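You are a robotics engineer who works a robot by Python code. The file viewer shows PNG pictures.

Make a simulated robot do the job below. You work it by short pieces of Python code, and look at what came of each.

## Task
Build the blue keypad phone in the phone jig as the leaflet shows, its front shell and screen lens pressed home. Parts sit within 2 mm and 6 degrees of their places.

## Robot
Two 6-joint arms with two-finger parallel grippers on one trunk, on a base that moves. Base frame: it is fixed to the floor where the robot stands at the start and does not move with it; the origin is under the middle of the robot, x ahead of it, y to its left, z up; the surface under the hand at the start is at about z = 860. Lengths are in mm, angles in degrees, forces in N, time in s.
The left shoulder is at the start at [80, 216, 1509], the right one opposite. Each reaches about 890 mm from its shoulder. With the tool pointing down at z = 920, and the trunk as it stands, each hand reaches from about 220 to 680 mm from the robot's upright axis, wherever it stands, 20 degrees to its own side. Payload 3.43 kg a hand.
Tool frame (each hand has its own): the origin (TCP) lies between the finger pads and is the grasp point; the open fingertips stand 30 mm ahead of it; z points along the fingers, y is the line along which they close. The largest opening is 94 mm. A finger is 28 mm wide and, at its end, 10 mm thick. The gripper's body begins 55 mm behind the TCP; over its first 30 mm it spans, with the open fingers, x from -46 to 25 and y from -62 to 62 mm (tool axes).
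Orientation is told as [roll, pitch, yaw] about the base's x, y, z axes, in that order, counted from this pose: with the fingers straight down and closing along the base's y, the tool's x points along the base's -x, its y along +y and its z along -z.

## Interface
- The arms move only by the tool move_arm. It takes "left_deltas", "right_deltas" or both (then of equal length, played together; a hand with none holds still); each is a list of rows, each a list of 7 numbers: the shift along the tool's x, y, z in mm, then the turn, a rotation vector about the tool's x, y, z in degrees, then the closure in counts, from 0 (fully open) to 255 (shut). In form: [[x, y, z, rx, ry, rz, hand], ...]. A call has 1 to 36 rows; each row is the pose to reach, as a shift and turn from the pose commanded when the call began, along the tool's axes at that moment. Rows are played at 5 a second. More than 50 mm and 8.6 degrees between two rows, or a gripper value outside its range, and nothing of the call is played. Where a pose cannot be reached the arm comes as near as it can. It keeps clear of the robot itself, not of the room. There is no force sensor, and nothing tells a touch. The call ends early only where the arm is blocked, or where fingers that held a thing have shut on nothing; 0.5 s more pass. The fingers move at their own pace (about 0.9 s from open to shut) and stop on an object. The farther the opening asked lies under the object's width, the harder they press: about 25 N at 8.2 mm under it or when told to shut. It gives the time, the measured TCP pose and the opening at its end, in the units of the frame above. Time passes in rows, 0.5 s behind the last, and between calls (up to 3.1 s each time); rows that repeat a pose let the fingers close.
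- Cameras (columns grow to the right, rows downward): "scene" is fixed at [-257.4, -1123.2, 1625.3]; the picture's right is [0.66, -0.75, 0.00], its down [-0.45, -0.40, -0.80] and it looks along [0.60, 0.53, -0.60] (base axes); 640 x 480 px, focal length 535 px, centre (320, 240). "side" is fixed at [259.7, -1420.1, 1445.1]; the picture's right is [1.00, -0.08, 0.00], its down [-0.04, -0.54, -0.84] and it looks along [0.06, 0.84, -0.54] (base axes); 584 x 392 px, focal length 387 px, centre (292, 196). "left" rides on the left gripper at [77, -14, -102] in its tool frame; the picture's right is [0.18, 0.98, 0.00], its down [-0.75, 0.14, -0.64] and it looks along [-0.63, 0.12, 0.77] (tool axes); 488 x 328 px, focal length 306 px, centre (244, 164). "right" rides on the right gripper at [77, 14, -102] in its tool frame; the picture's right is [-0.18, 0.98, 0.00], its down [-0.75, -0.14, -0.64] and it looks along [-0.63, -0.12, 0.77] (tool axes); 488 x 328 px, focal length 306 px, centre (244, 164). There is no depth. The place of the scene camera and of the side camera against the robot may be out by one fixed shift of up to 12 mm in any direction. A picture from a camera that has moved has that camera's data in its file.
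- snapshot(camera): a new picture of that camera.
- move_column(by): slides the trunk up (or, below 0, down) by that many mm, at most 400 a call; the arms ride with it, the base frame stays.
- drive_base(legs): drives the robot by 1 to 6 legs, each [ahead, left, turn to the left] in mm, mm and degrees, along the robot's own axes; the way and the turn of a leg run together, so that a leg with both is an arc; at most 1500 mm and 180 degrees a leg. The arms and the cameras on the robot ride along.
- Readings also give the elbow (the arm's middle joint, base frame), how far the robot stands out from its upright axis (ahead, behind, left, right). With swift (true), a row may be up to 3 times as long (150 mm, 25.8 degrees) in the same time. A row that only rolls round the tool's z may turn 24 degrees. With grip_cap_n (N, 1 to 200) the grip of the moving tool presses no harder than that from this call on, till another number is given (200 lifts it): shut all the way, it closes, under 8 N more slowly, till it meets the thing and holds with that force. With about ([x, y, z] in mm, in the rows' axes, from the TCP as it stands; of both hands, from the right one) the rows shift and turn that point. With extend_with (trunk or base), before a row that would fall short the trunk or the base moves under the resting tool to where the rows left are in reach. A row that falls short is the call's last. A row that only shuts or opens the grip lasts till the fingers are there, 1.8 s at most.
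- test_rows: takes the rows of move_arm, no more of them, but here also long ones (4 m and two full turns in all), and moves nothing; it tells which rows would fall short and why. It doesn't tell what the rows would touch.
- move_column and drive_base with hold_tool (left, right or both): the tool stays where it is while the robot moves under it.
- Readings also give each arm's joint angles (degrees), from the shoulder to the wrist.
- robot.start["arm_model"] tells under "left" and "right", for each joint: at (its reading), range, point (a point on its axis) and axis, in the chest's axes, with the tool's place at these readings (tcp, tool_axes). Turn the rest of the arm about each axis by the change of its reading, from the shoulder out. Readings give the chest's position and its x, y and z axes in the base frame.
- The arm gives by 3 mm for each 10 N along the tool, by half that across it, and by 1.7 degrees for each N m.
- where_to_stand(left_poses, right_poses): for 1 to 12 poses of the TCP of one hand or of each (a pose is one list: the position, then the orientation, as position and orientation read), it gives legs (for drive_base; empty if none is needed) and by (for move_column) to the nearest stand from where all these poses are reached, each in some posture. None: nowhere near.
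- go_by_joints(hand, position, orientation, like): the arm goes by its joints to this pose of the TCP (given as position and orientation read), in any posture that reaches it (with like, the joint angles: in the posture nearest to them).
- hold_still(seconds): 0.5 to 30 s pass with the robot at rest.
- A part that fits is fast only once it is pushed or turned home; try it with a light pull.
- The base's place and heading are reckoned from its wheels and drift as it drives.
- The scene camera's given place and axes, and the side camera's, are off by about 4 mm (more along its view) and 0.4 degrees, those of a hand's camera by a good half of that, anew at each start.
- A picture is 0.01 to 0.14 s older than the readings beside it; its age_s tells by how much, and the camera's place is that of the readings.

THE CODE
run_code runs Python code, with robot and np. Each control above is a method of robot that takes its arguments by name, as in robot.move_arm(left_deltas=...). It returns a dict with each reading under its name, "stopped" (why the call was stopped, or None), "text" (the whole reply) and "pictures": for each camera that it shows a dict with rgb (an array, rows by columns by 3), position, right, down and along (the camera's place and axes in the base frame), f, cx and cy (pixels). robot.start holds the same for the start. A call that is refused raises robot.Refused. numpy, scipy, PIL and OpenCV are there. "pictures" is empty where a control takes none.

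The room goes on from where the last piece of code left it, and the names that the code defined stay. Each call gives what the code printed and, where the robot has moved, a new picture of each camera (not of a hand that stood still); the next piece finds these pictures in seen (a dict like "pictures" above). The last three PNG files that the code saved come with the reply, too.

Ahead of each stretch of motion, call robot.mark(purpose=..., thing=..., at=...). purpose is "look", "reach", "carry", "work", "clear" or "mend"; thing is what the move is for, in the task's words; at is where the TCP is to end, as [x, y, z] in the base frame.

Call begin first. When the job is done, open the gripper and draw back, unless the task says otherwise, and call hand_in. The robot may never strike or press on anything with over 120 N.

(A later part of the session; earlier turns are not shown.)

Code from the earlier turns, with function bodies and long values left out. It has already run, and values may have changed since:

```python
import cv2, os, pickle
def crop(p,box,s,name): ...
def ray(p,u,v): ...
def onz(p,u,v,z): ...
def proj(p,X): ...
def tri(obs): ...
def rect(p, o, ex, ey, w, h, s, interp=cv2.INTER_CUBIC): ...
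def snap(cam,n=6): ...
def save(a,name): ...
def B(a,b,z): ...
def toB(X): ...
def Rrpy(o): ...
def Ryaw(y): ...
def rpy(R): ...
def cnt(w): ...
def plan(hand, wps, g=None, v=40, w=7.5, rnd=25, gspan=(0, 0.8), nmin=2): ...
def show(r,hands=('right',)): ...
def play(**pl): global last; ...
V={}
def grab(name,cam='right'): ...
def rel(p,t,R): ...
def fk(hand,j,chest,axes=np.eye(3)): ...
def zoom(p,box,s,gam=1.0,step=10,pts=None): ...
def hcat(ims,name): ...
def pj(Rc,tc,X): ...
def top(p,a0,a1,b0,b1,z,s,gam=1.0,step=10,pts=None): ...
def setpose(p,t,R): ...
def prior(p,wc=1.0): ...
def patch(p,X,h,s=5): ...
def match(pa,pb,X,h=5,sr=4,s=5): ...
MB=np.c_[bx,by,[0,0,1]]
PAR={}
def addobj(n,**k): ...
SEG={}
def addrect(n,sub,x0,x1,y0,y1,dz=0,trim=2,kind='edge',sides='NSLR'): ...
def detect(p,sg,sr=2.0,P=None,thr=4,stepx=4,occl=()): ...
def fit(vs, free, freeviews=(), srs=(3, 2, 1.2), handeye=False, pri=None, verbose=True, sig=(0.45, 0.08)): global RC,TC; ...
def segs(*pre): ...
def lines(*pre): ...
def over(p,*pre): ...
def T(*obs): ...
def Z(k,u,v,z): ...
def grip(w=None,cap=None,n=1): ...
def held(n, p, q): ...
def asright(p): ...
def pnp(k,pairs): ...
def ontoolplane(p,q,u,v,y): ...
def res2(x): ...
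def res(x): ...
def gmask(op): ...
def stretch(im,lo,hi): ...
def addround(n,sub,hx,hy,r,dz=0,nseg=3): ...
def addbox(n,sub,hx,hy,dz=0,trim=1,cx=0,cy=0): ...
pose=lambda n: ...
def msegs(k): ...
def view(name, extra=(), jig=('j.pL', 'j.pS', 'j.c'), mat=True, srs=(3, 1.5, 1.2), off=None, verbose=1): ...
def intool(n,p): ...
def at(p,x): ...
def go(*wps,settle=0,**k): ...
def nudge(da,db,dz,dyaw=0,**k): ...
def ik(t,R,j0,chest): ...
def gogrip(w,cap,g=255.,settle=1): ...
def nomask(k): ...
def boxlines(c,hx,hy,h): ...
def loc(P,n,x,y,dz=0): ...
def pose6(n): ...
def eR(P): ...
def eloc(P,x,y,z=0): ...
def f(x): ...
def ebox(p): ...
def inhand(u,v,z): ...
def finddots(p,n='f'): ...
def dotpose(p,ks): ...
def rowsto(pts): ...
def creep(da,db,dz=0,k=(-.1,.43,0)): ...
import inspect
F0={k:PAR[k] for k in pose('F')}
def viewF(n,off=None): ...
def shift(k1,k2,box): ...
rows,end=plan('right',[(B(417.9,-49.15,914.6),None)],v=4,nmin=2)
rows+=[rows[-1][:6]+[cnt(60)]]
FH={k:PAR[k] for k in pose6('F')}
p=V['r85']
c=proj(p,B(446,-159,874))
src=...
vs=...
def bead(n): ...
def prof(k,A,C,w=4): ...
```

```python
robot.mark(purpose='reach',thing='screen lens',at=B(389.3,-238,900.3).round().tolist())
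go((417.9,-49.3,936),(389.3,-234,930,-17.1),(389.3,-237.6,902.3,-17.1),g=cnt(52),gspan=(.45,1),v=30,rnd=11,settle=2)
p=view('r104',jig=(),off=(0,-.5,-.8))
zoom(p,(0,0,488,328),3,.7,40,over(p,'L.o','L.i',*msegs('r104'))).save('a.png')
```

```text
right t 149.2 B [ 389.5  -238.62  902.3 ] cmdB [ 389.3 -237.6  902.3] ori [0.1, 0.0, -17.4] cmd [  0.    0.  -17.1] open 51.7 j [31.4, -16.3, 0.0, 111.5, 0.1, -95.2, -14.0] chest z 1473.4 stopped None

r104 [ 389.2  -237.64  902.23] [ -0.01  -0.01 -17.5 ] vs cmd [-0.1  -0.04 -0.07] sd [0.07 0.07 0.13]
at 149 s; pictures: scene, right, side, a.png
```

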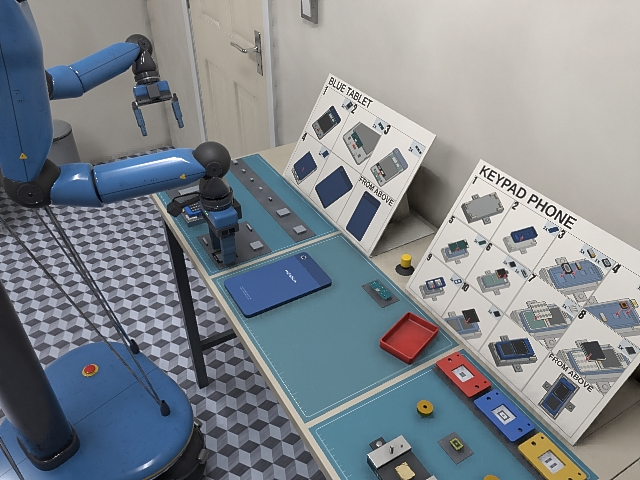

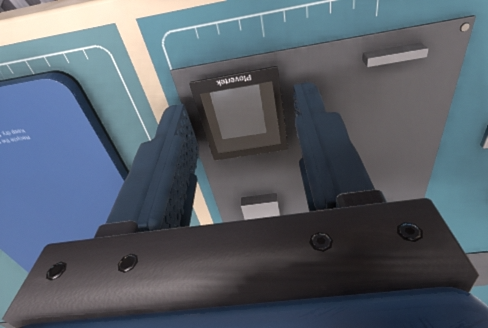

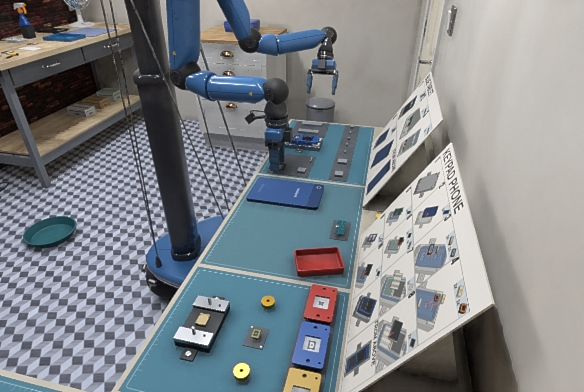

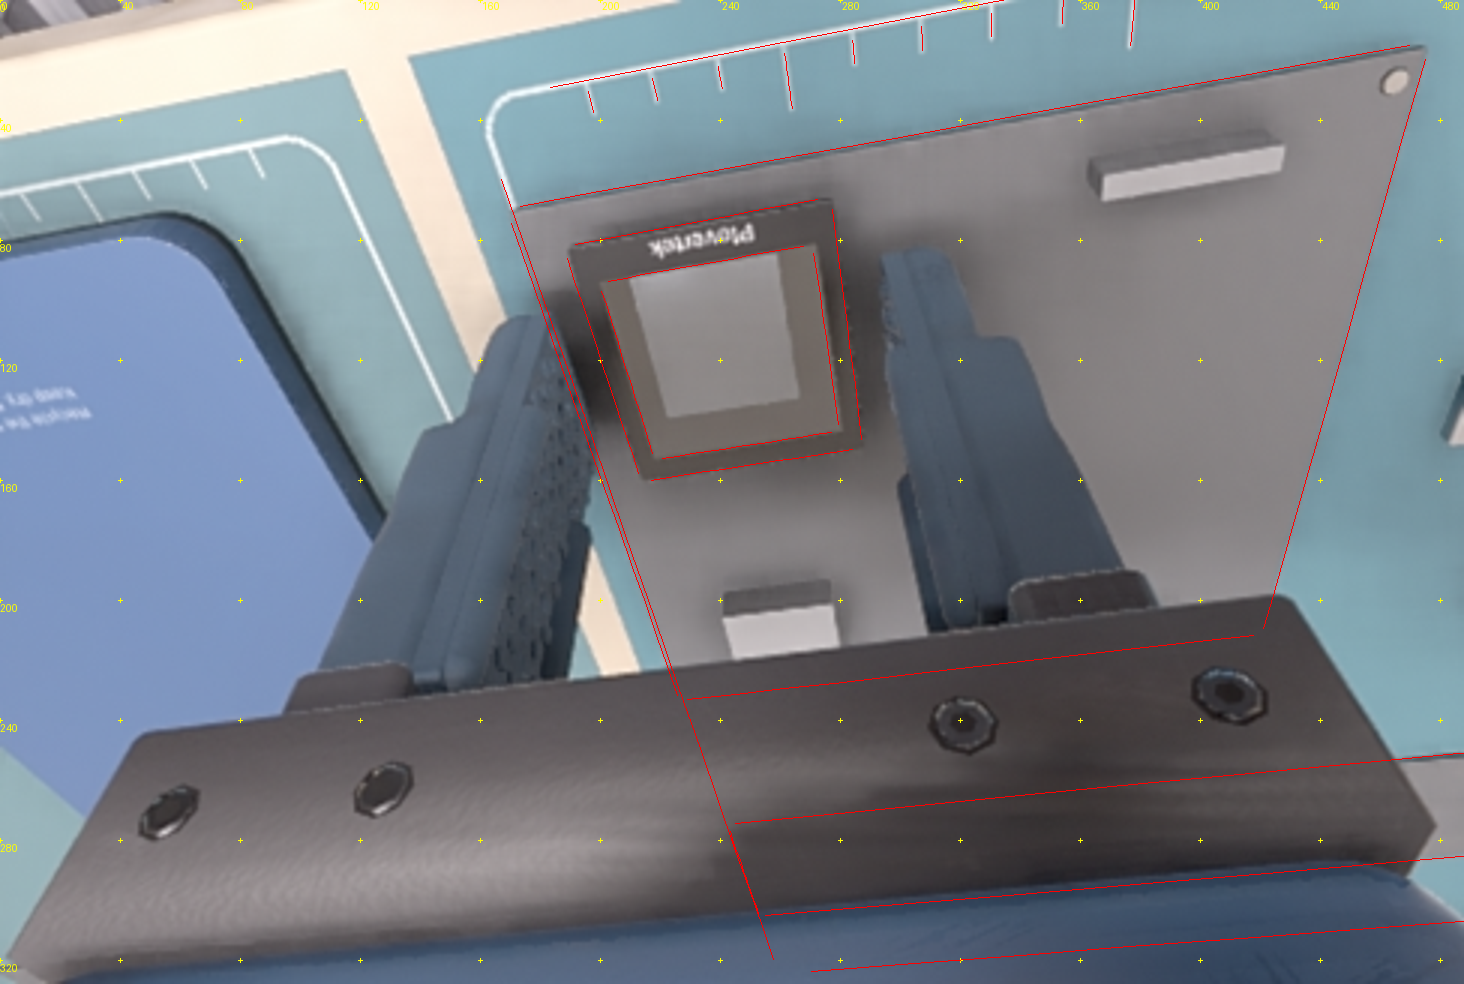

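```python
addobj('Lp',a=386.5,b=-238.4,z=870.25,yaw=.3);addbox('Lp','o',14,12,0,1.5)
SEG['L.vL']=(lambda P:(loc(P,'L',-21,P['L.oy'],-.5),loc(P,'L',21,P['L.oy'],-.5)),'valley')
vs={'r95':['L.oN','L.oR','L.iL','L.iN','L.vL','Lp.oN','Lp.oR','Lp.oL'],'r1':['L.oN','L.oR','L.iL','Lp.oN','Lp.oR','Lp.oL'],'r84':['L.oN','L.oR','L.iL','L.vL','Lp.oN','Lp.oR','Lp.oL'],
 'r104':msegs('r104')+segs('L.o')+['L.iL','L.iR','L.iN','Lp.oN','Lp.oR','Lp.oL']}
fit(vs,pose('L')+['L.ox','L.oy','L.ix','L.iy']+pose('Lp')+['Lp.oy'],['r104'],srs=(2,1.2),verbose=2,sig=(.8,.08))
p=V['r104'];print(intool('L',p),intool('Lp',p))
zoom(p,(170,55,320,170),9,.55,20,over(p,'L.o','L.i','Lp.')).save('a.png')
```

```text
L.a 389.32(0.08), L.b -237.93(0.06), L.z 871.51(0.12), L.yaw 0.81(0.11), L.ox 24.01(0.05), L.oy 20.91(0.04), L.ix 17.98(0.09), L.iy 17.41(0.04), Lp.a 386.85(0.08), Lp.b -238.95(0.07), Lp.z 870.31(0.14), Lp.yaw 0.22(0.21), Lp.oy 12.00(0.03)
r104 [ 389.2  -237.74  902.22] [  0.05  -0.   -17.53] vs cmd [-0.1  -0.14 -0.08] sd [0.07 0.07 0.1 ]
r95 L.oN n18 -0.01~0.07; r95 L.oR n22 0.00~0.03; r95 L.iL n15 0.22~0.05; r95 L.iN n15 -0.24~0.07; r95 L.vL n21 0.04~0.04; r95 Lp.oN n10 -0.10~0.05; r95 Lp.oR n12 0.13~0.02; r95 Lp.oL n12 0.20~0.03; r1 L.oN n18 0.16~0.04; r1 L.oR n22 0.08~0.03; r1 L.iL n14 0.08~0.04; r1 Lp.oN n10 0.11~0.02; r1 Lp.oR n12 0.17~0.04; r1 Lp.oL n12 0.06~0.06; r84 L.oN n18 0.02~0.05; r84 L.oR n11 -0.31~0.03; r84 L.iL n15 0.12~0.07; r84 L.vL n21 -0.21~0.08; r84 Lp.oN n10 0.04~0.01; r84 Lp.oR n11 -0.16~0.02; r84 Lp.oL n12 -0.30~0.04; r104 m.wS n29 -0.20~0.05; r104 m.wR n4 -0.63~0.05; r104 m.k-13 n3 -0.03~0.00; r104 m.k-12 n3 0.27~0.01; r104 m.k-11 n3 0.03~0.00; r104 m.k-10 n3 0.31~0.04; r104 m.k-9 n3 0.10~0.08; r104 m.k-8 n3 0.45~0.01; r104 m.k-7 n3 0.19~0.00; r104 Tm.trSnear n66 0.36~0.14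; r104 Tm.trLtop n48 -0.10~0.06; r104 Tm.trRtop n32 -0.05~0.08; r104 L.oN n18 -0.15~0.13; r104 L.oS n18 -0.02~0.19; r104 L.oL n20 0.09~0.33; r104 L.oR n21 -0.05~0.19; r104 L.iL n16 -0.39~0.06; r104 L.iR n16 0.09~0.04; r104 L.iN n15 0.23~0.07; r104 Lp.oN n10 -0.06~0.07; r104 Lp.oR n12 -0.15~0.05; r104 Lp.oL n12 -0.08~0.11
[-0.11651799 -0.20833388 30.70975406] [ 2.36356636 -1.20982375 31.90451021]
at 149 s; pictures: a.png
```

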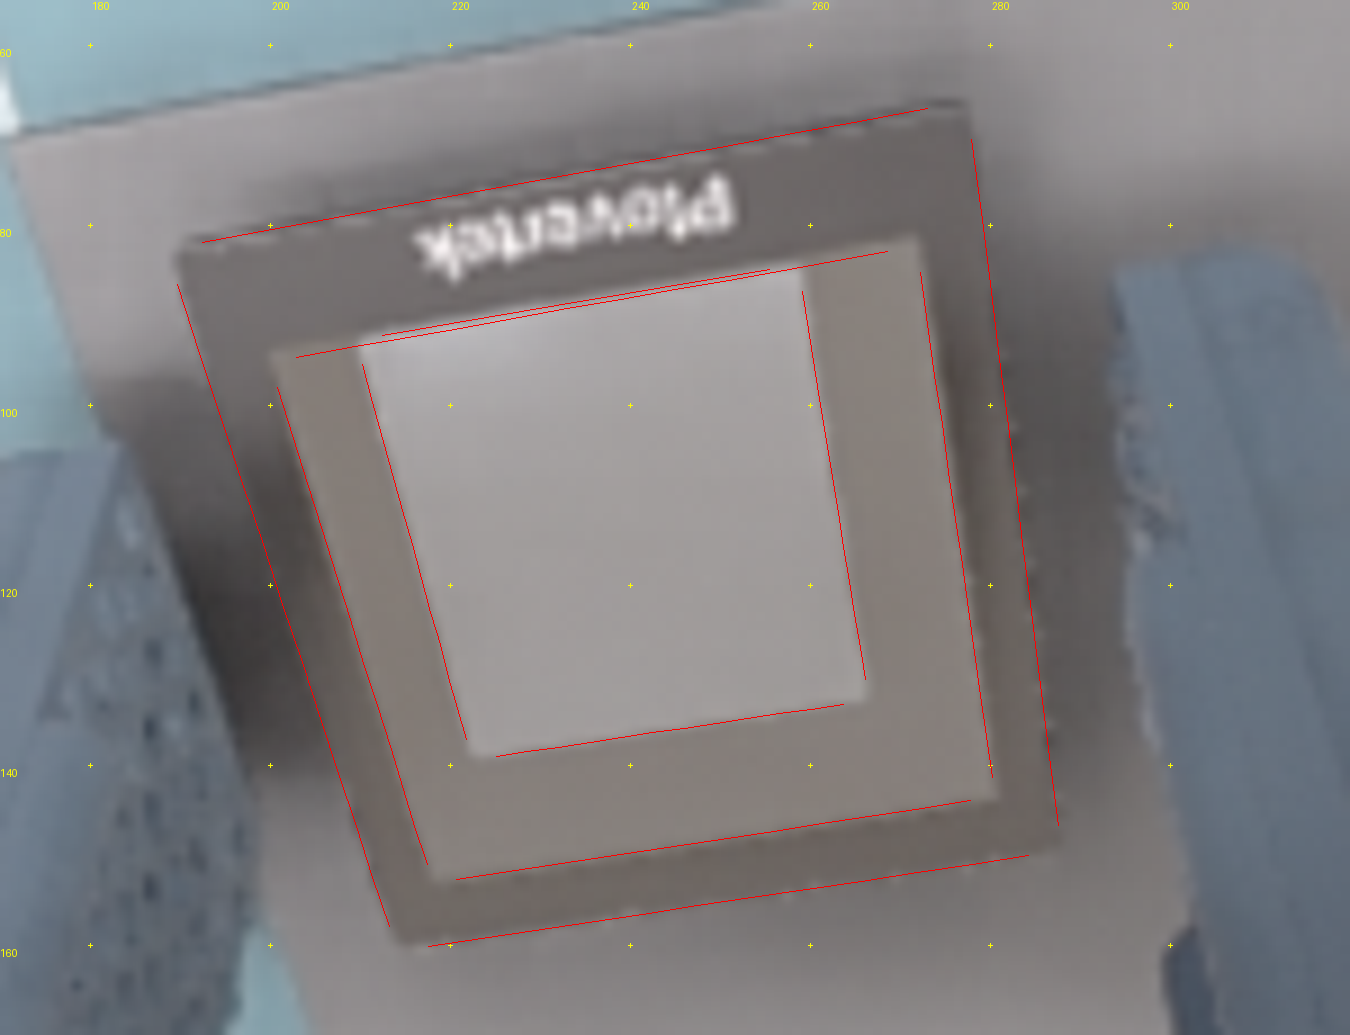

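```python
PAR['L.ix']=18.25;PAR['L.icx']=1.0
fit({'r104':['L.iN','L.iS','L.iL','L.iR']},['L.ix','L.icx','L.iy','L.icy'],srs=(1.5,1.2))
L0={k:PAR[k] for k in pose('L')}
gogrip((389.4,-237.8,900.55,-17.1),6,settle=2)
p=view('r105',('Lp.oN','Lp.oR','Lp.oL'),jig=(),off=(-.1,-.1,-.25))
fit({'r105':['L.oN','L.oS']+segs('L.i')},['L.a','L.b','L.yaw'],srs=(1.5,1.2),verbose=2)
hL=intool('L',p);print(hL)
zoom(p,(170,55,320,170),9,.55,20,over(p,'L.o','L.i')).save('a.png')
```

```text
L.ix 18.28(0.06), L.icx 1.07(0.06), L.iy 17.52(0.05), L.icy 0.07(0.05)
right t 151.0 B [ 389.35 -237.51  899.4 ] cmdB [ 389.4  -237.8   900.55] ori [0.1, -0.1, -16.9] cmd [  0.    0.  -17.1] open 41.9 j [31.2, -16.2, 0.0, 111.0, 0.1, -94.8, -14.3] chest z 1473.5 stopped None

r105 [ 389.85 -237.28  899.86] [ -0.04   0.03 -17.02] vs cmd [ 0.45  0.52 -0.69] sd [0.07 0.06 0.11]
L.a 389.14(0.05), L.b -237.13(0.05), L.yaw 1.05(0.21)
r105 L.oN n18 -0.13~0.19; r105 L.oS n12 -0.08~0.17; r105 L.iN n16 0.03~0.03; r105 L.iS n16 0.30~0.30; r105 L.iL n16 -0.10~0.05; r105 L.iR n16 0.15~0.04
[ 0.6943129   0.17408129 28.34807837]
at 151 s; pictures: scene, right, side, a.png
```

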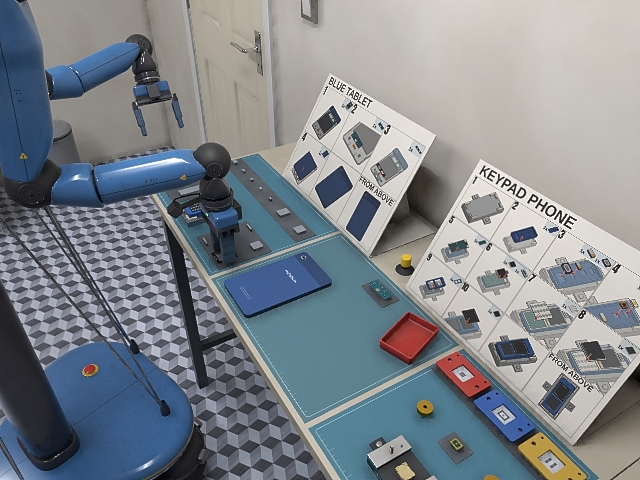

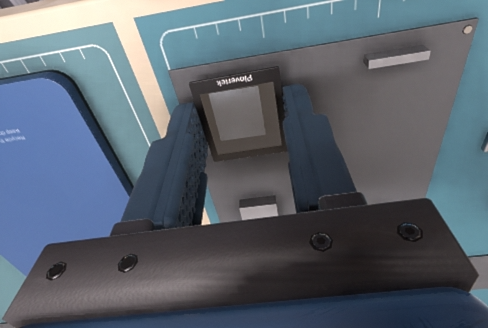

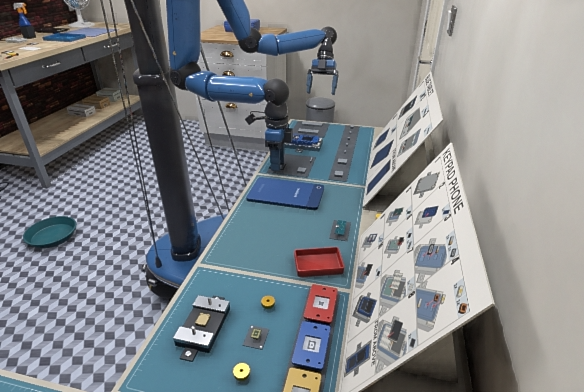

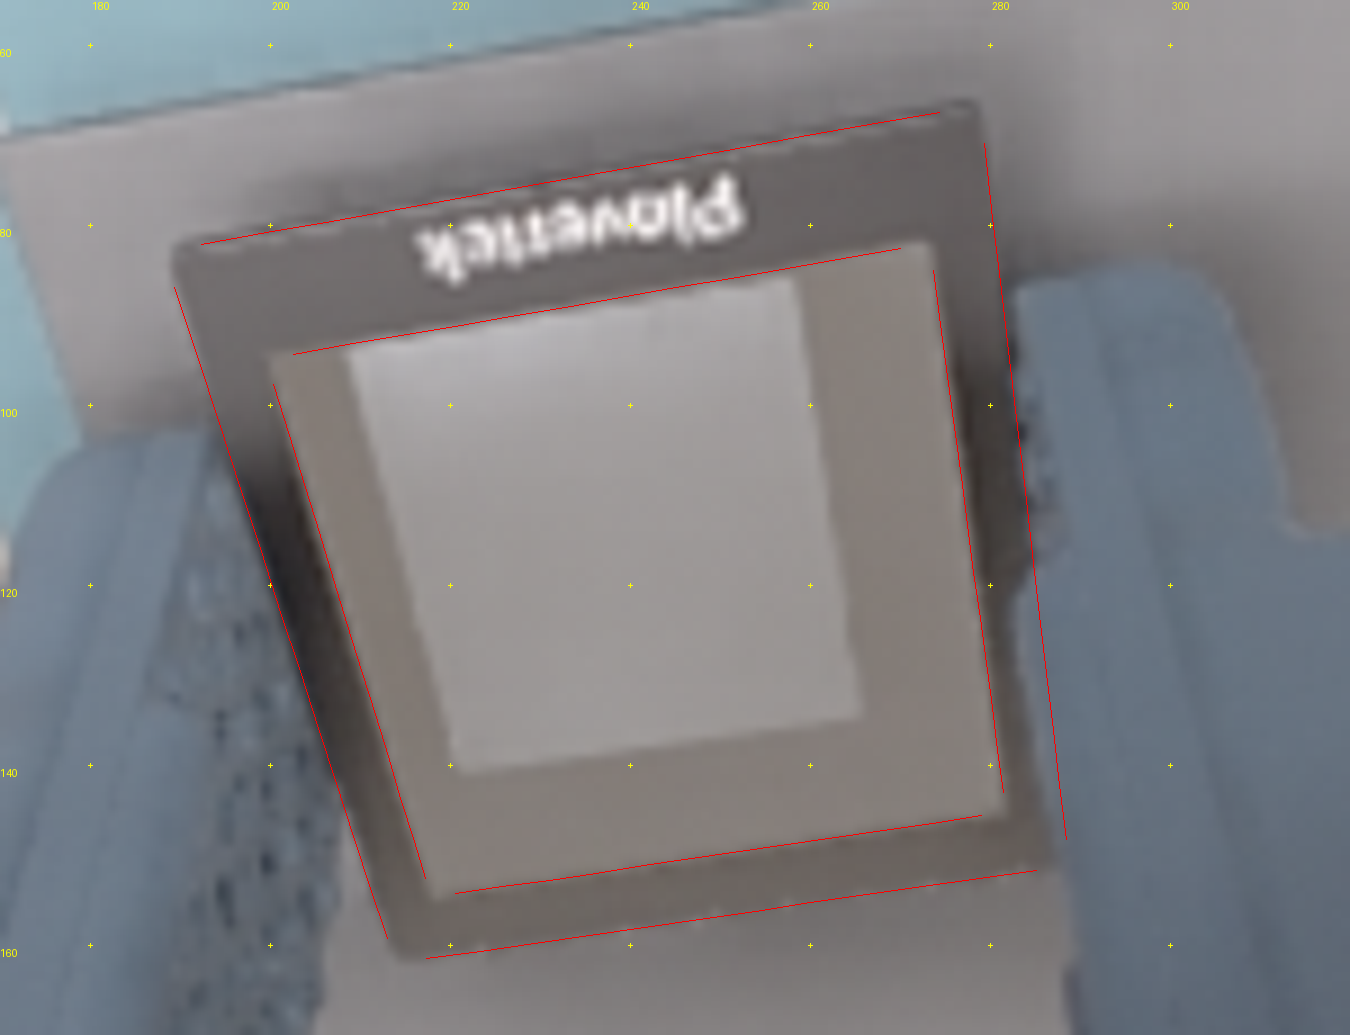

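```python
PAR.update(F0);PAR['F.ta']=0.;PAR['F.tb']=0.;PAR['F.rdz']=.3
fit({'r85':['F.rN','F.rS','F.rL'],'r91':['F.rN','F.rS','F.rR','F.rLo'],'r94':['F.rN','F.rS','F.rR'],'r95':['F.rN','F.rS','F.rR'],'r84':['F.rN','F.rS']},['F.rN','F.rS','F.rL','F.rR','F.rLo'],srs=(2,1.2))
PAR.update(FH);PAR['F.ta']=0.;PAR['F.tb']=0.
FT=('F.w','F.oS','F.oN','F.oR','F.oL','F.kS','F.rN','F.rS')
fit({'r103':segs(*FT)},pose('F'),srs=(2,1.2),verbose=2)
G=loc(PAR,'F',18.5,0);print(G)
robot.mark(purpose='carry',thing='screen lens',at=B(G[0]+.7,G[1]-.15,919.4).round().tolist())
go((389.4,-237.8,930,-17.1),(G[0]+.2,G[1]-25,936,-17.65),(G[0]+.2,G[1],932,-17.65),(G[0]+.2,G[1]+.1,921.3,-17.65),v=24,rnd=11,settle=4)
p=view('r106',('F.oN','F.kS','F.rS','y.n'),jig=('j.pL',),off=(.4,-.3,-.5))
held('L',p,V['r105'])
zoom(p,(0,0,488,328),3,.7,40,over(p,'L.o','L.i','F.oN','F.kS','F.rS','F.rN','y.n',*msegs('r106'))).save('a.png')
zoom(p,(170,45,320,180),8,.55,20).save('b.png')
```

```text
F.rN 43.06(0.06), F.rS -7.41(0.05), F.rL 21.33(0.06), F.rR -21.47(0.06), F.rLo 22.92(0.10)
F.a 426.01(0.06), F.b -49.18(0.05), F.z 889.10(0.09), F.yaw 0.45(0.10)
r103 F.oN n16 0.01~0.06; r103 F.oS n16 0.12~0.13; r103 F.oL n42 0.20~0.15; r103 F.oR n49 -0.52~0.08; r103 F.kS n16 -0.11~0.03; r103 F.wN n15 0.16~0.03; r103 F.wS n15 -0.09~0.04; r103 F.wL n16 0.01~0.13; r103 F.wR n16 0.02~0.04; r103 F.rN n17 0.07~0.06; r103 F.rS n17 0.02~0.08
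[444.51057626 -49.03655223 889.09876166]
right t 154.3 B [444.28 -49.64 920.2 ] cmdB [444.71 -48.94 921.3 ] ori [0.0, 0.0, -17.6] cmd [  0.     0.   -17.65] open 42.0 j [-5.3, -4.2, 0.0, 103.9, 0.1, -99.6, 22.6] chest z 1473.4 stopped None

r106 [445.4  -49.32 920.59] [  0.08  -0.03 -17.39] vs cmd [ 0.69 -0.39 -0.71] sd [0.05 0.04 0.09]
pred [444.72 -49.12 892.24] 0.68
at 154 s; pictures: scene, right, side, a.png, b.png
```

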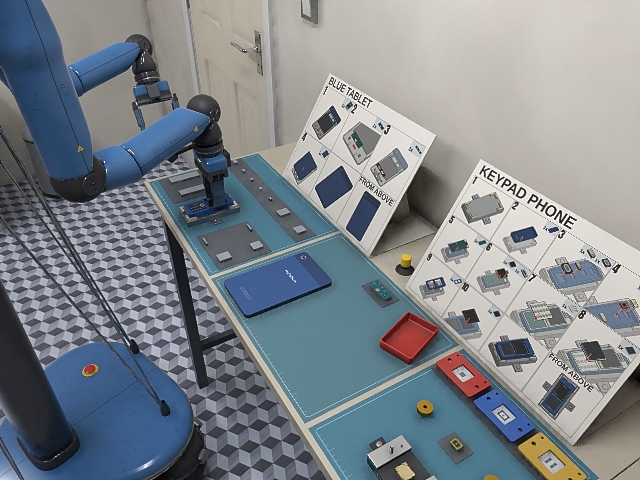

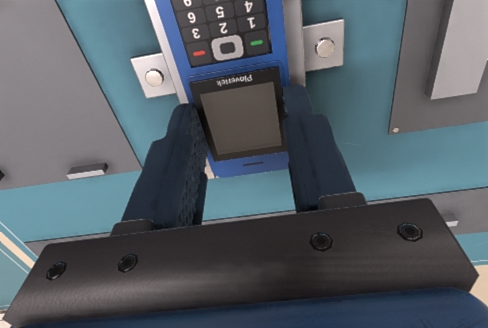

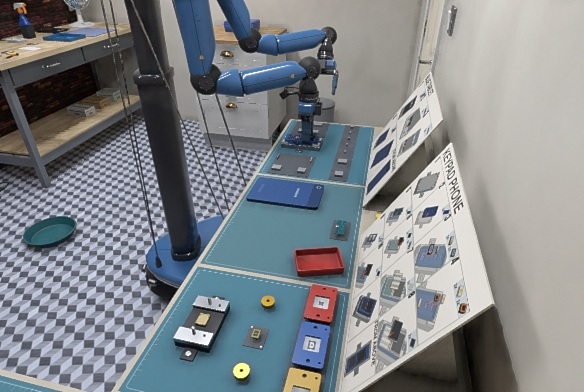

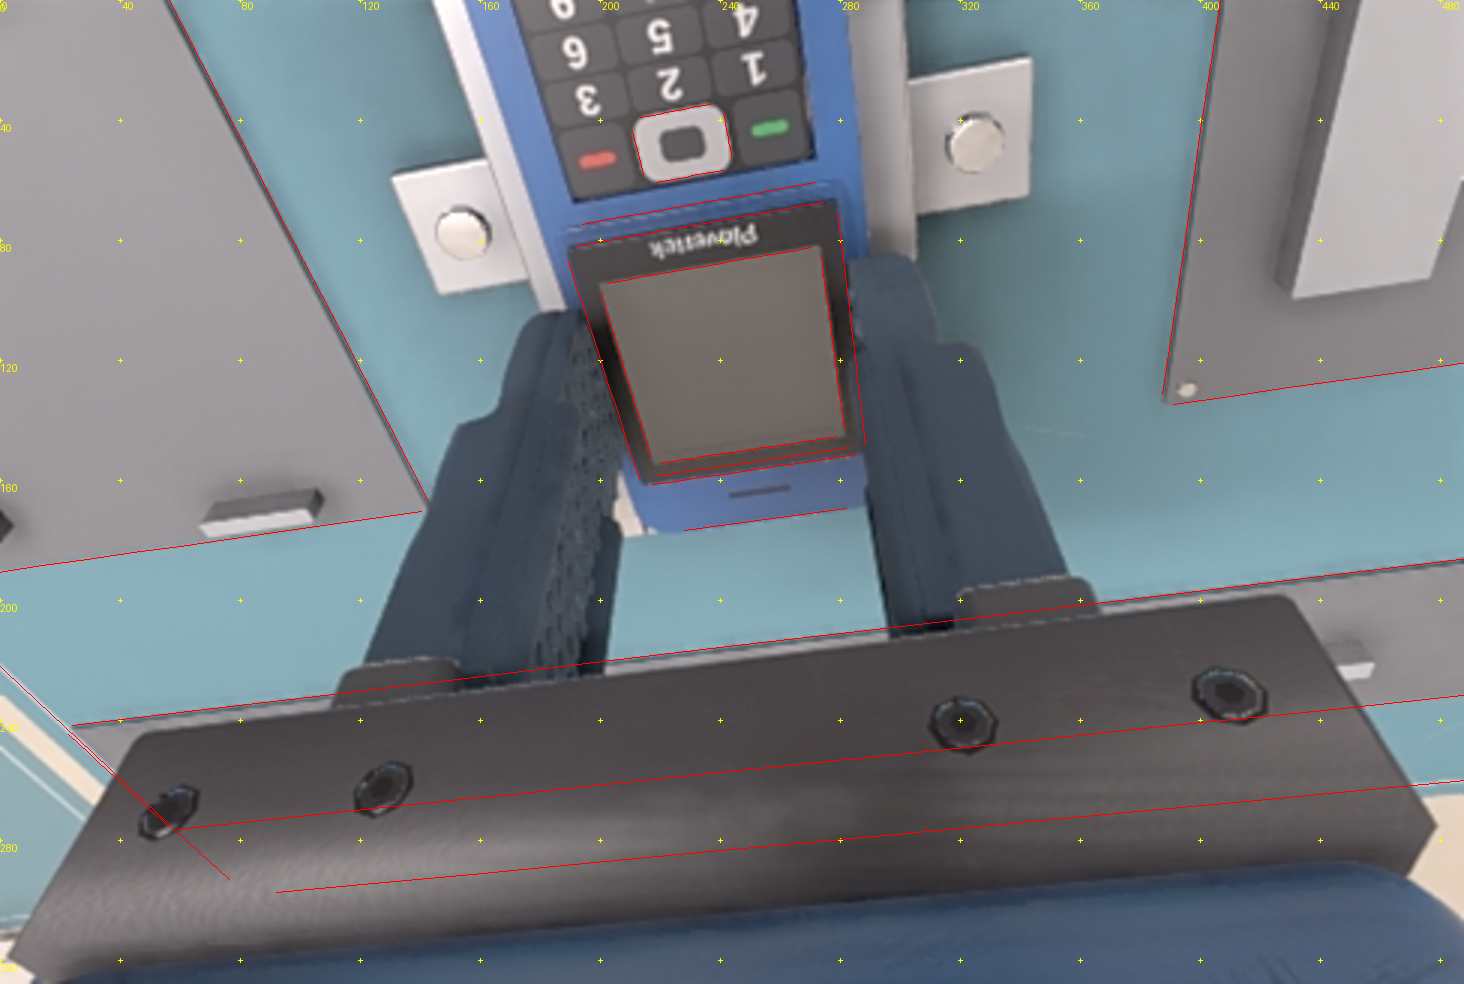

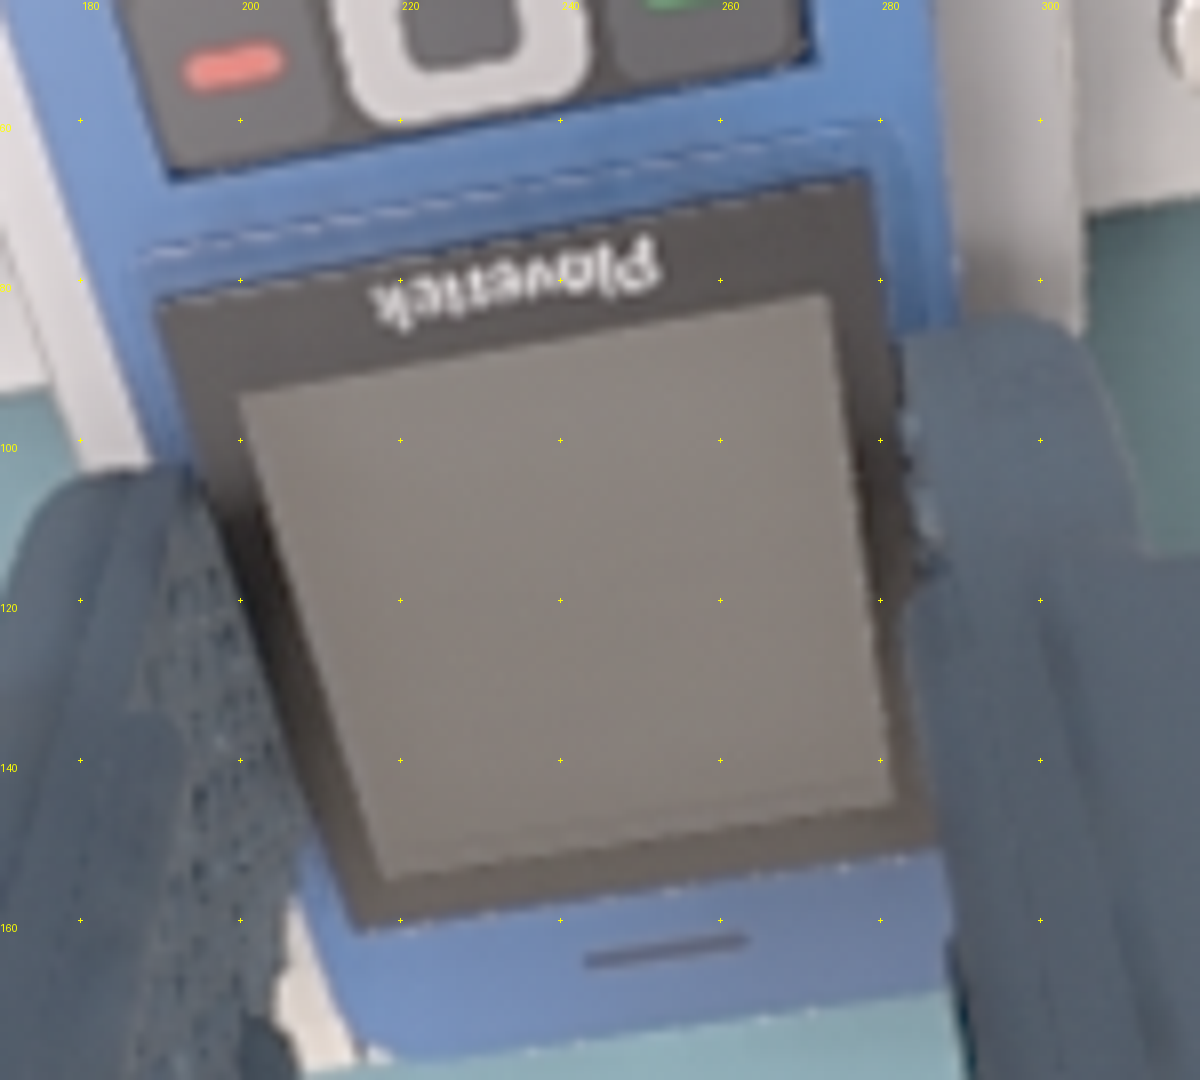

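```python
SEG['F.sL']=(lambda P:(loc(P,'F',-40,P['F.oy']),loc(P,'F',0,P['F.oy'])),'edge');SEG['F.sR']=(lambda P:(loc(P,'F',-40,-P['F.oy']),loc(P,'F',0,-P['F.oy'])),'edge')
fit({'r103':segs(*FT),'r106':['F.oN','F.sL','F.sR']+msegs('r106')+['j.pL']},pose('F'),['r106'],srs=(1.5,1.2),verbose=2,sig=(.8,.08))
p=V['r106'];X=at(p,hL);addobj('L',a=X[0],b=X[1],z=X[2])
fit({'r106':['L.oN','L.oS','L.oR','L.oL']+segs('L.i')},['L.a','L.b','L.yaw'],srs=(1.5,1.2),verbose=2);print(intool('L',p),'target',loc(PAR,'F',18.5,0))
nudge(-.05,.05,-1.0,settle=2)
p=view('r107',('F.oN','F.sL','F.sR'),jig=('j.pL',))
X=at(p,hL);addobj('L',a=X[0],b=X[1],z=X[2]);print(X)
fit({'r107':['L.oN','L.oS','L.oR','L.oL']+segs('L.i')},['L.a','L.b','L.yaw'],srs=(1.5,1.2))
zoom(p,(170,45,320,180),8,.55,20).save('b.png')
```

```text
F.a 426.05(0.06), F.b -49.15(0.04), F.z 889.05(0.09), F.yaw 0.37(0.09)
r106 [445.33 -49.36 920.7 ] [  0.09  -0.01 -17.38] vs cmd [ 0.62 -0.42 -0.6 ] sd [0.12 0.05 0.09]
r103 F.oN n16 0.03~0.06; r103 F.oS n16 0.05~0.14; r103 F.oL n42 0.28~0.14; r103 F.oR n49 -0.46~0.07; r103 F.kS n16 -0.16~0.02; r103 F.wN n15 0.18~0.03; r103 F.wS n15 -0.11~0.04; r103 F.wL n16 -0.03~0.09; r103 F.wR n16 0.05~0.03; r103 F.rN n17 0.07~0.06; r103 F.rS n17 0.01~0.08; r106 F.oN n16 0.21~0.06; r106 F.sL n15 0.22~0.10; r106 F.sR n19 -0.45~0.05; r106 m.wR n19 0.04~0.04; r106 Tm.tlNtop n27 0.05~0.05; r106 Tm.tlRnear n32 -0.04~0.05; r106 Tm.trNtop n35 -0.19~0.05; r106 Tm.trLnear n48 0.07~0.03; r106 Tm.stNtop n7 -0.10~0.05; r106 Tm.stSnear n38 -0.01~0.03; r106 j.pL n17 -0.04~0.09
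L.a 444.46(0.05), L.b -49.14(0.04), L.yaw 0.53(0.15)
r106 L.oN n18 0.09~0.04; r106 L.oS n18 -0.63~0.06; r106 L.oR n3 -0.11~0.00; r106 L.oL n3 -0.02~0.11; r106 L.iN n16 0.37~0.07; r106 L.iS n16 -0.01~0.05; r106 L.iL n16 -0.11~0.06; r106 L.iR n16 0.12~0.06
[ 0.87745622  0.18062016 28.34804456] target [444.54958961 -49.03194971 889.04884916]
right t 155.0 B [445.14 -49.68 920.3 ] cmdB [444.66 -48.89 920.3 ] ori [0.0, 0.0, -17.5] cmd [  0.     0.   -17.65] open 42.0 j [-5.4, -4.2, 0.0, 103.7, 0.1, -99.4, 22.7] chest z 1472.8 stopped None

r107 [444.8  -48.94 919.86] [  0.08  -0.03 -17.35] vs cmd [ 0.14 -0.05 -0.44] sd [0.11 0.05 0.09]
[444.12284977 -48.7303841  891.51480242]
L.a 444.01(0.05), L.b -48.74(0.05), L.yaw 0.66(0.16)
at 155 s; pictures: scene, side, b.png
```

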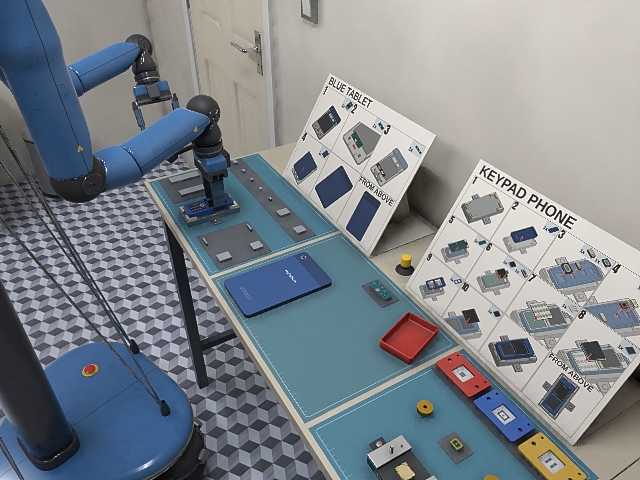

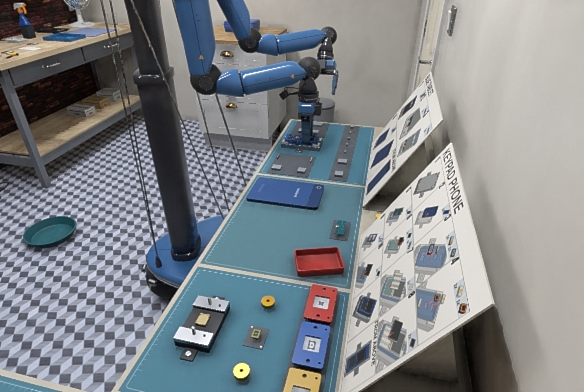

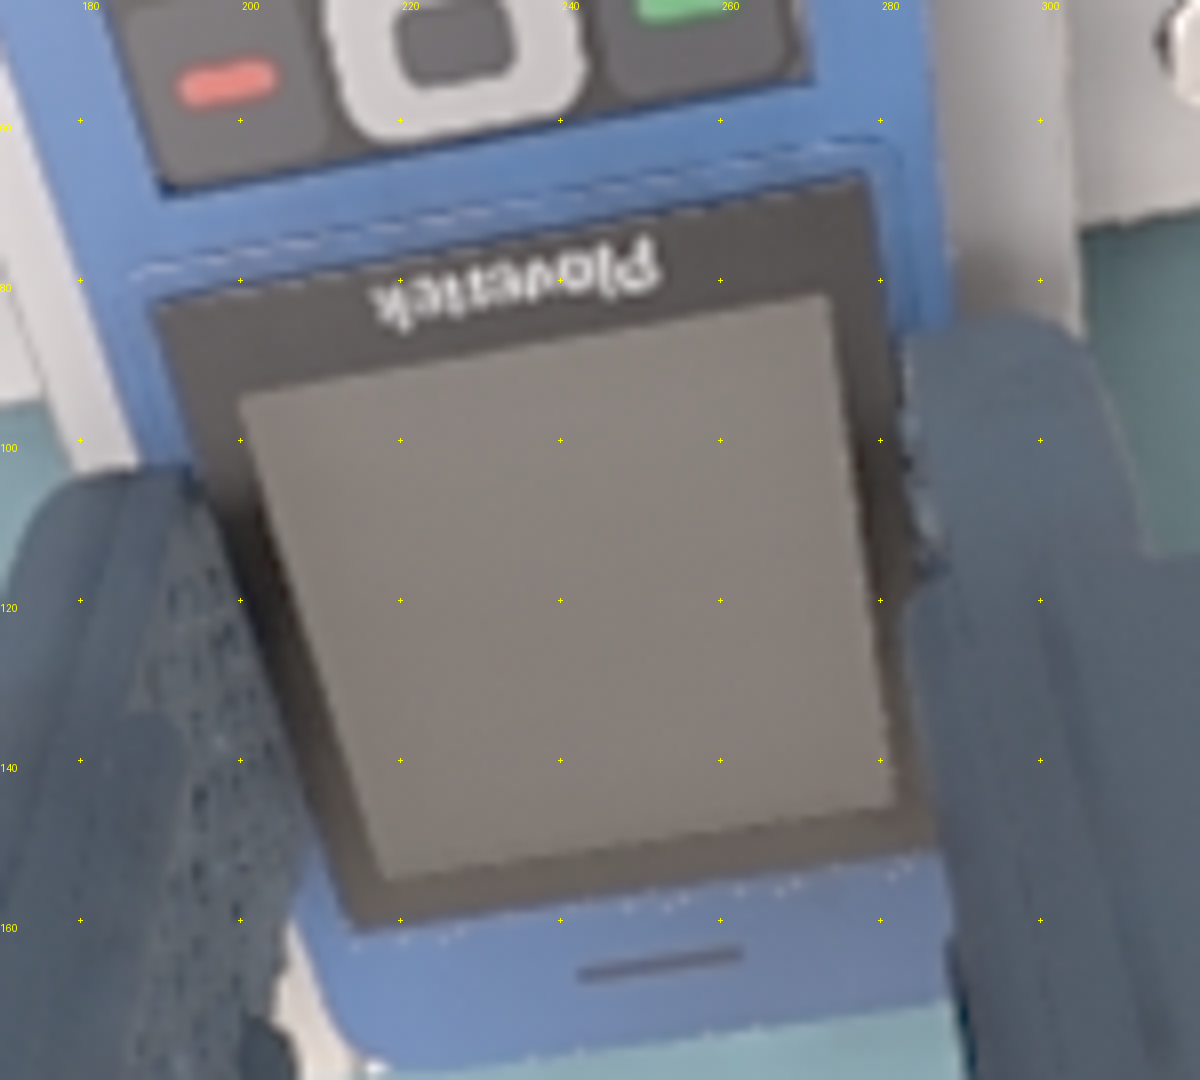

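```python
def viewL(n):
    p=view(n,('F.oN','F.sL','F.sR'),jig=('j.pL',))
    X=at(p,hL);addobj('L',a=X[0],b=X[1],z=X[2]);print(X.round(2),'target',loc(PAR,'F',18.5,0).round(2))
    fit({n:['L.oN','L.oS','L.oR','L.oL']+segs('L.i')},['L.a','L.b','L.yaw'],srs=(1.5,1.2))
    zoom(p,(170,45,320,180),8,.55,20).save('b.png');return p
nudge(.5,-.3,-.25,settle=2)
p=viewL('r108')
```

```text
right t 156.0 B [446.69 -49.91 920.5 ] cmdB [445.16 -49.19 920.05] ori [0.0, 0.0, -17.6] cmd [  0.     0.   -17.65] open 42.0 j [-5.1, -4.2, 0.0, 103.7, 0.1, -99.4, 22.5] chest z 1472.7 stopped None

r108 [445.68 -49.74 919.85] [  0.09  -0.04 -17.37] vs cmd [ 0.52 -0.55 -0.2 ] sd [0.11 0.05 0.09]
[445.   -49.52 891.5 ] target [444.55 -49.03 889.05]
L.a 444.87(0.05), L.b -49.51(0.04), L.yaw 0.53(0.16)
at 156 s; pictures: scene, side, b.png
```

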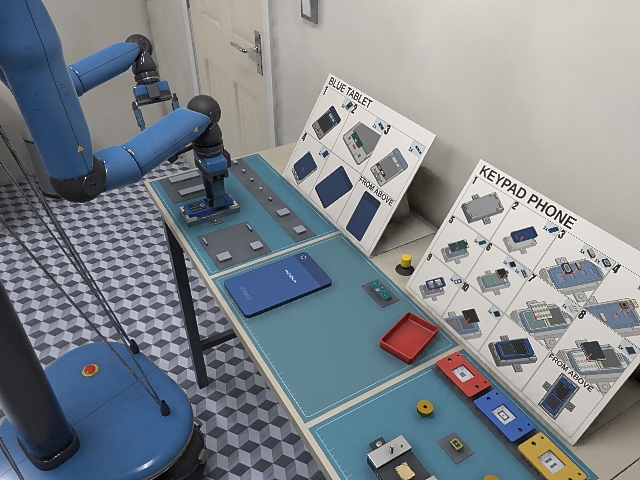

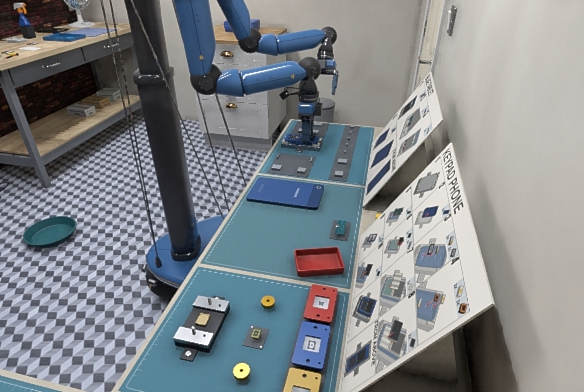

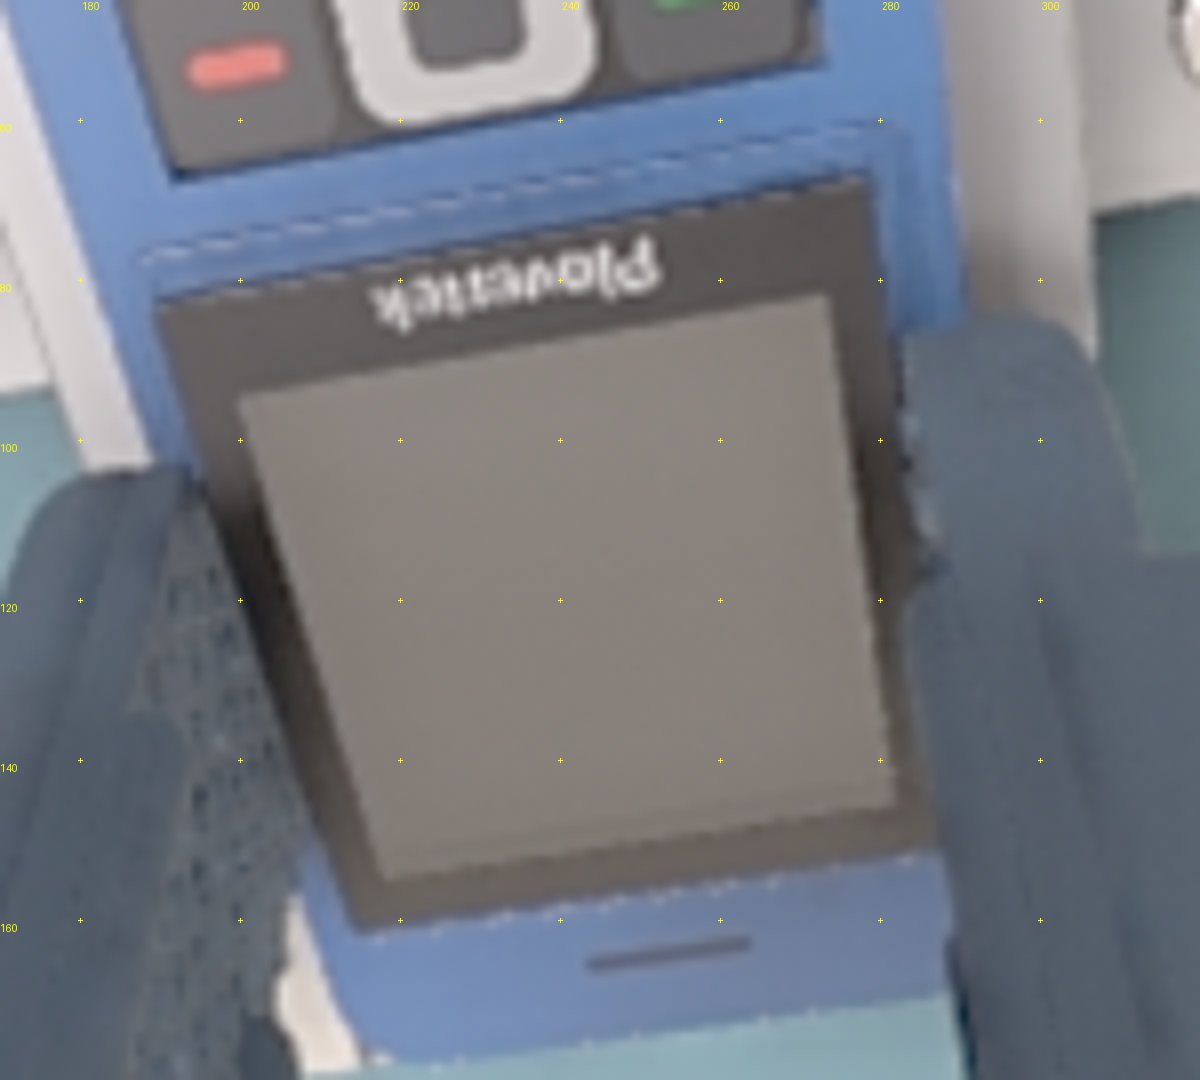

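```python
nudge(-.2,.22,-.35,settle=1)
p=viewL('r109')
```

```text
right t 156.5 B [446.59 -49.94 920.5 ] cmdB [444.96 -48.97 919.7 ] ori [0.0, 0.0, -17.6] cmd [  0.     0.   -17.65] open 42.0 j [-5.1, -4.2, 0.0, 103.7, 0.1, -99.4, 22.5] chest z 1472.7 stopped None

r109 [445.48 -50.04 919.83] [  0.1   -0.05 -17.38] vs cmd [ 0.52 -1.07  0.13] sd [0.12 0.06 0.09]
[444.8  -49.83 891.48] target [444.55 -49.03 889.05]
L.a 444.68(0.05), L.b -49.80(0.04), L.yaw 0.47(0.16)
at 157 s; pictures: scene, side, b.png
```

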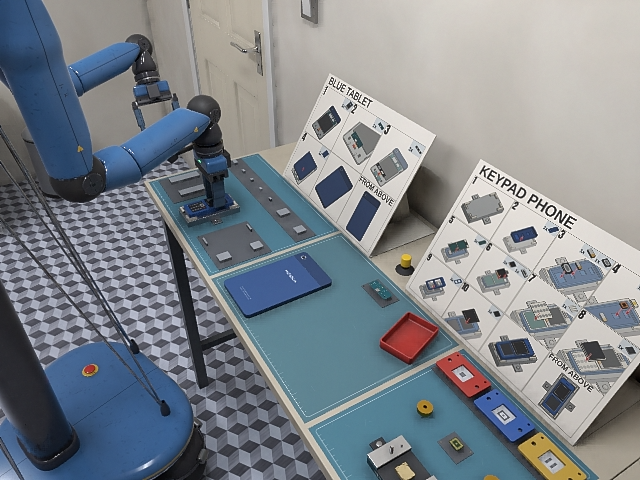

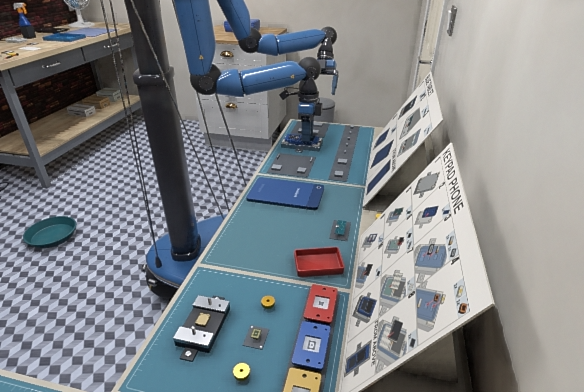

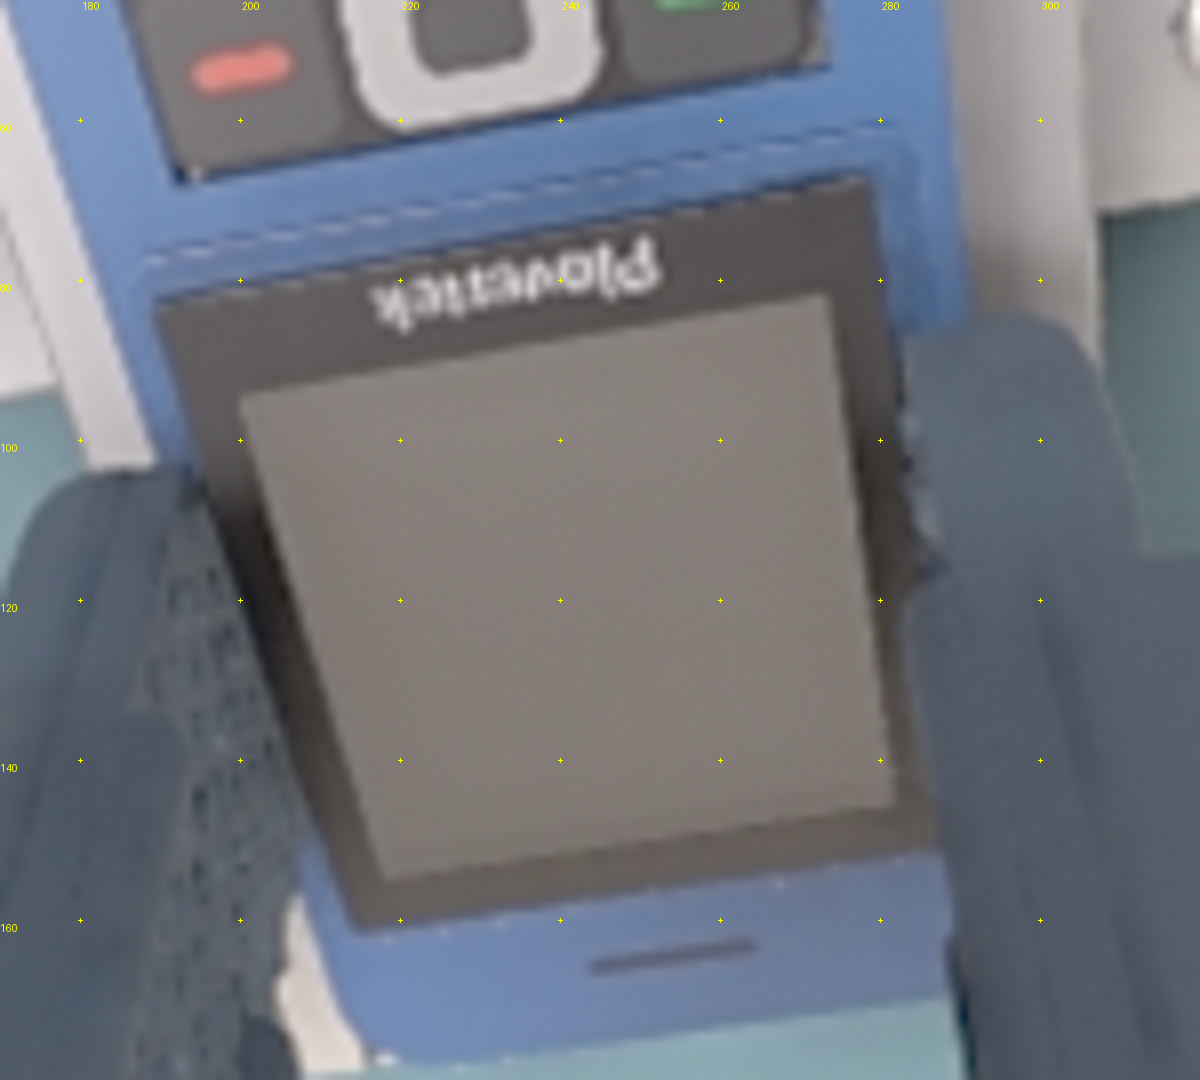

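```python
nudge(-.05,.3,-.1,settle=2)
p=viewL('r110')
```

```text
right t 157.2 B [445.93 -49.52 919.6 ] cmdB [444.91 -48.67 919.6 ] ori [0.0, 0.0, -17.6] cmd [  0.     0.   -17.65] open 42.0 j [-5.3, -4.2, 0.0, 103.7, 0.1, -99.4, 22.7] chest z 1472.7 stopped None

r110 [445.4  -49.18 919.85] [  0.09  -0.02 -17.38] vs cmd [ 0.49 -0.51  0.25] sd [0.11 0.05 0.08]
[444.72 -48.97 891.5 ] target [444.55 -49.03 889.05]
L.a 444.60(0.05), L.b -48.95(0.04), L.yaw 0.49(0.15)
at 157 s; pictures: scene, side, b.png
```

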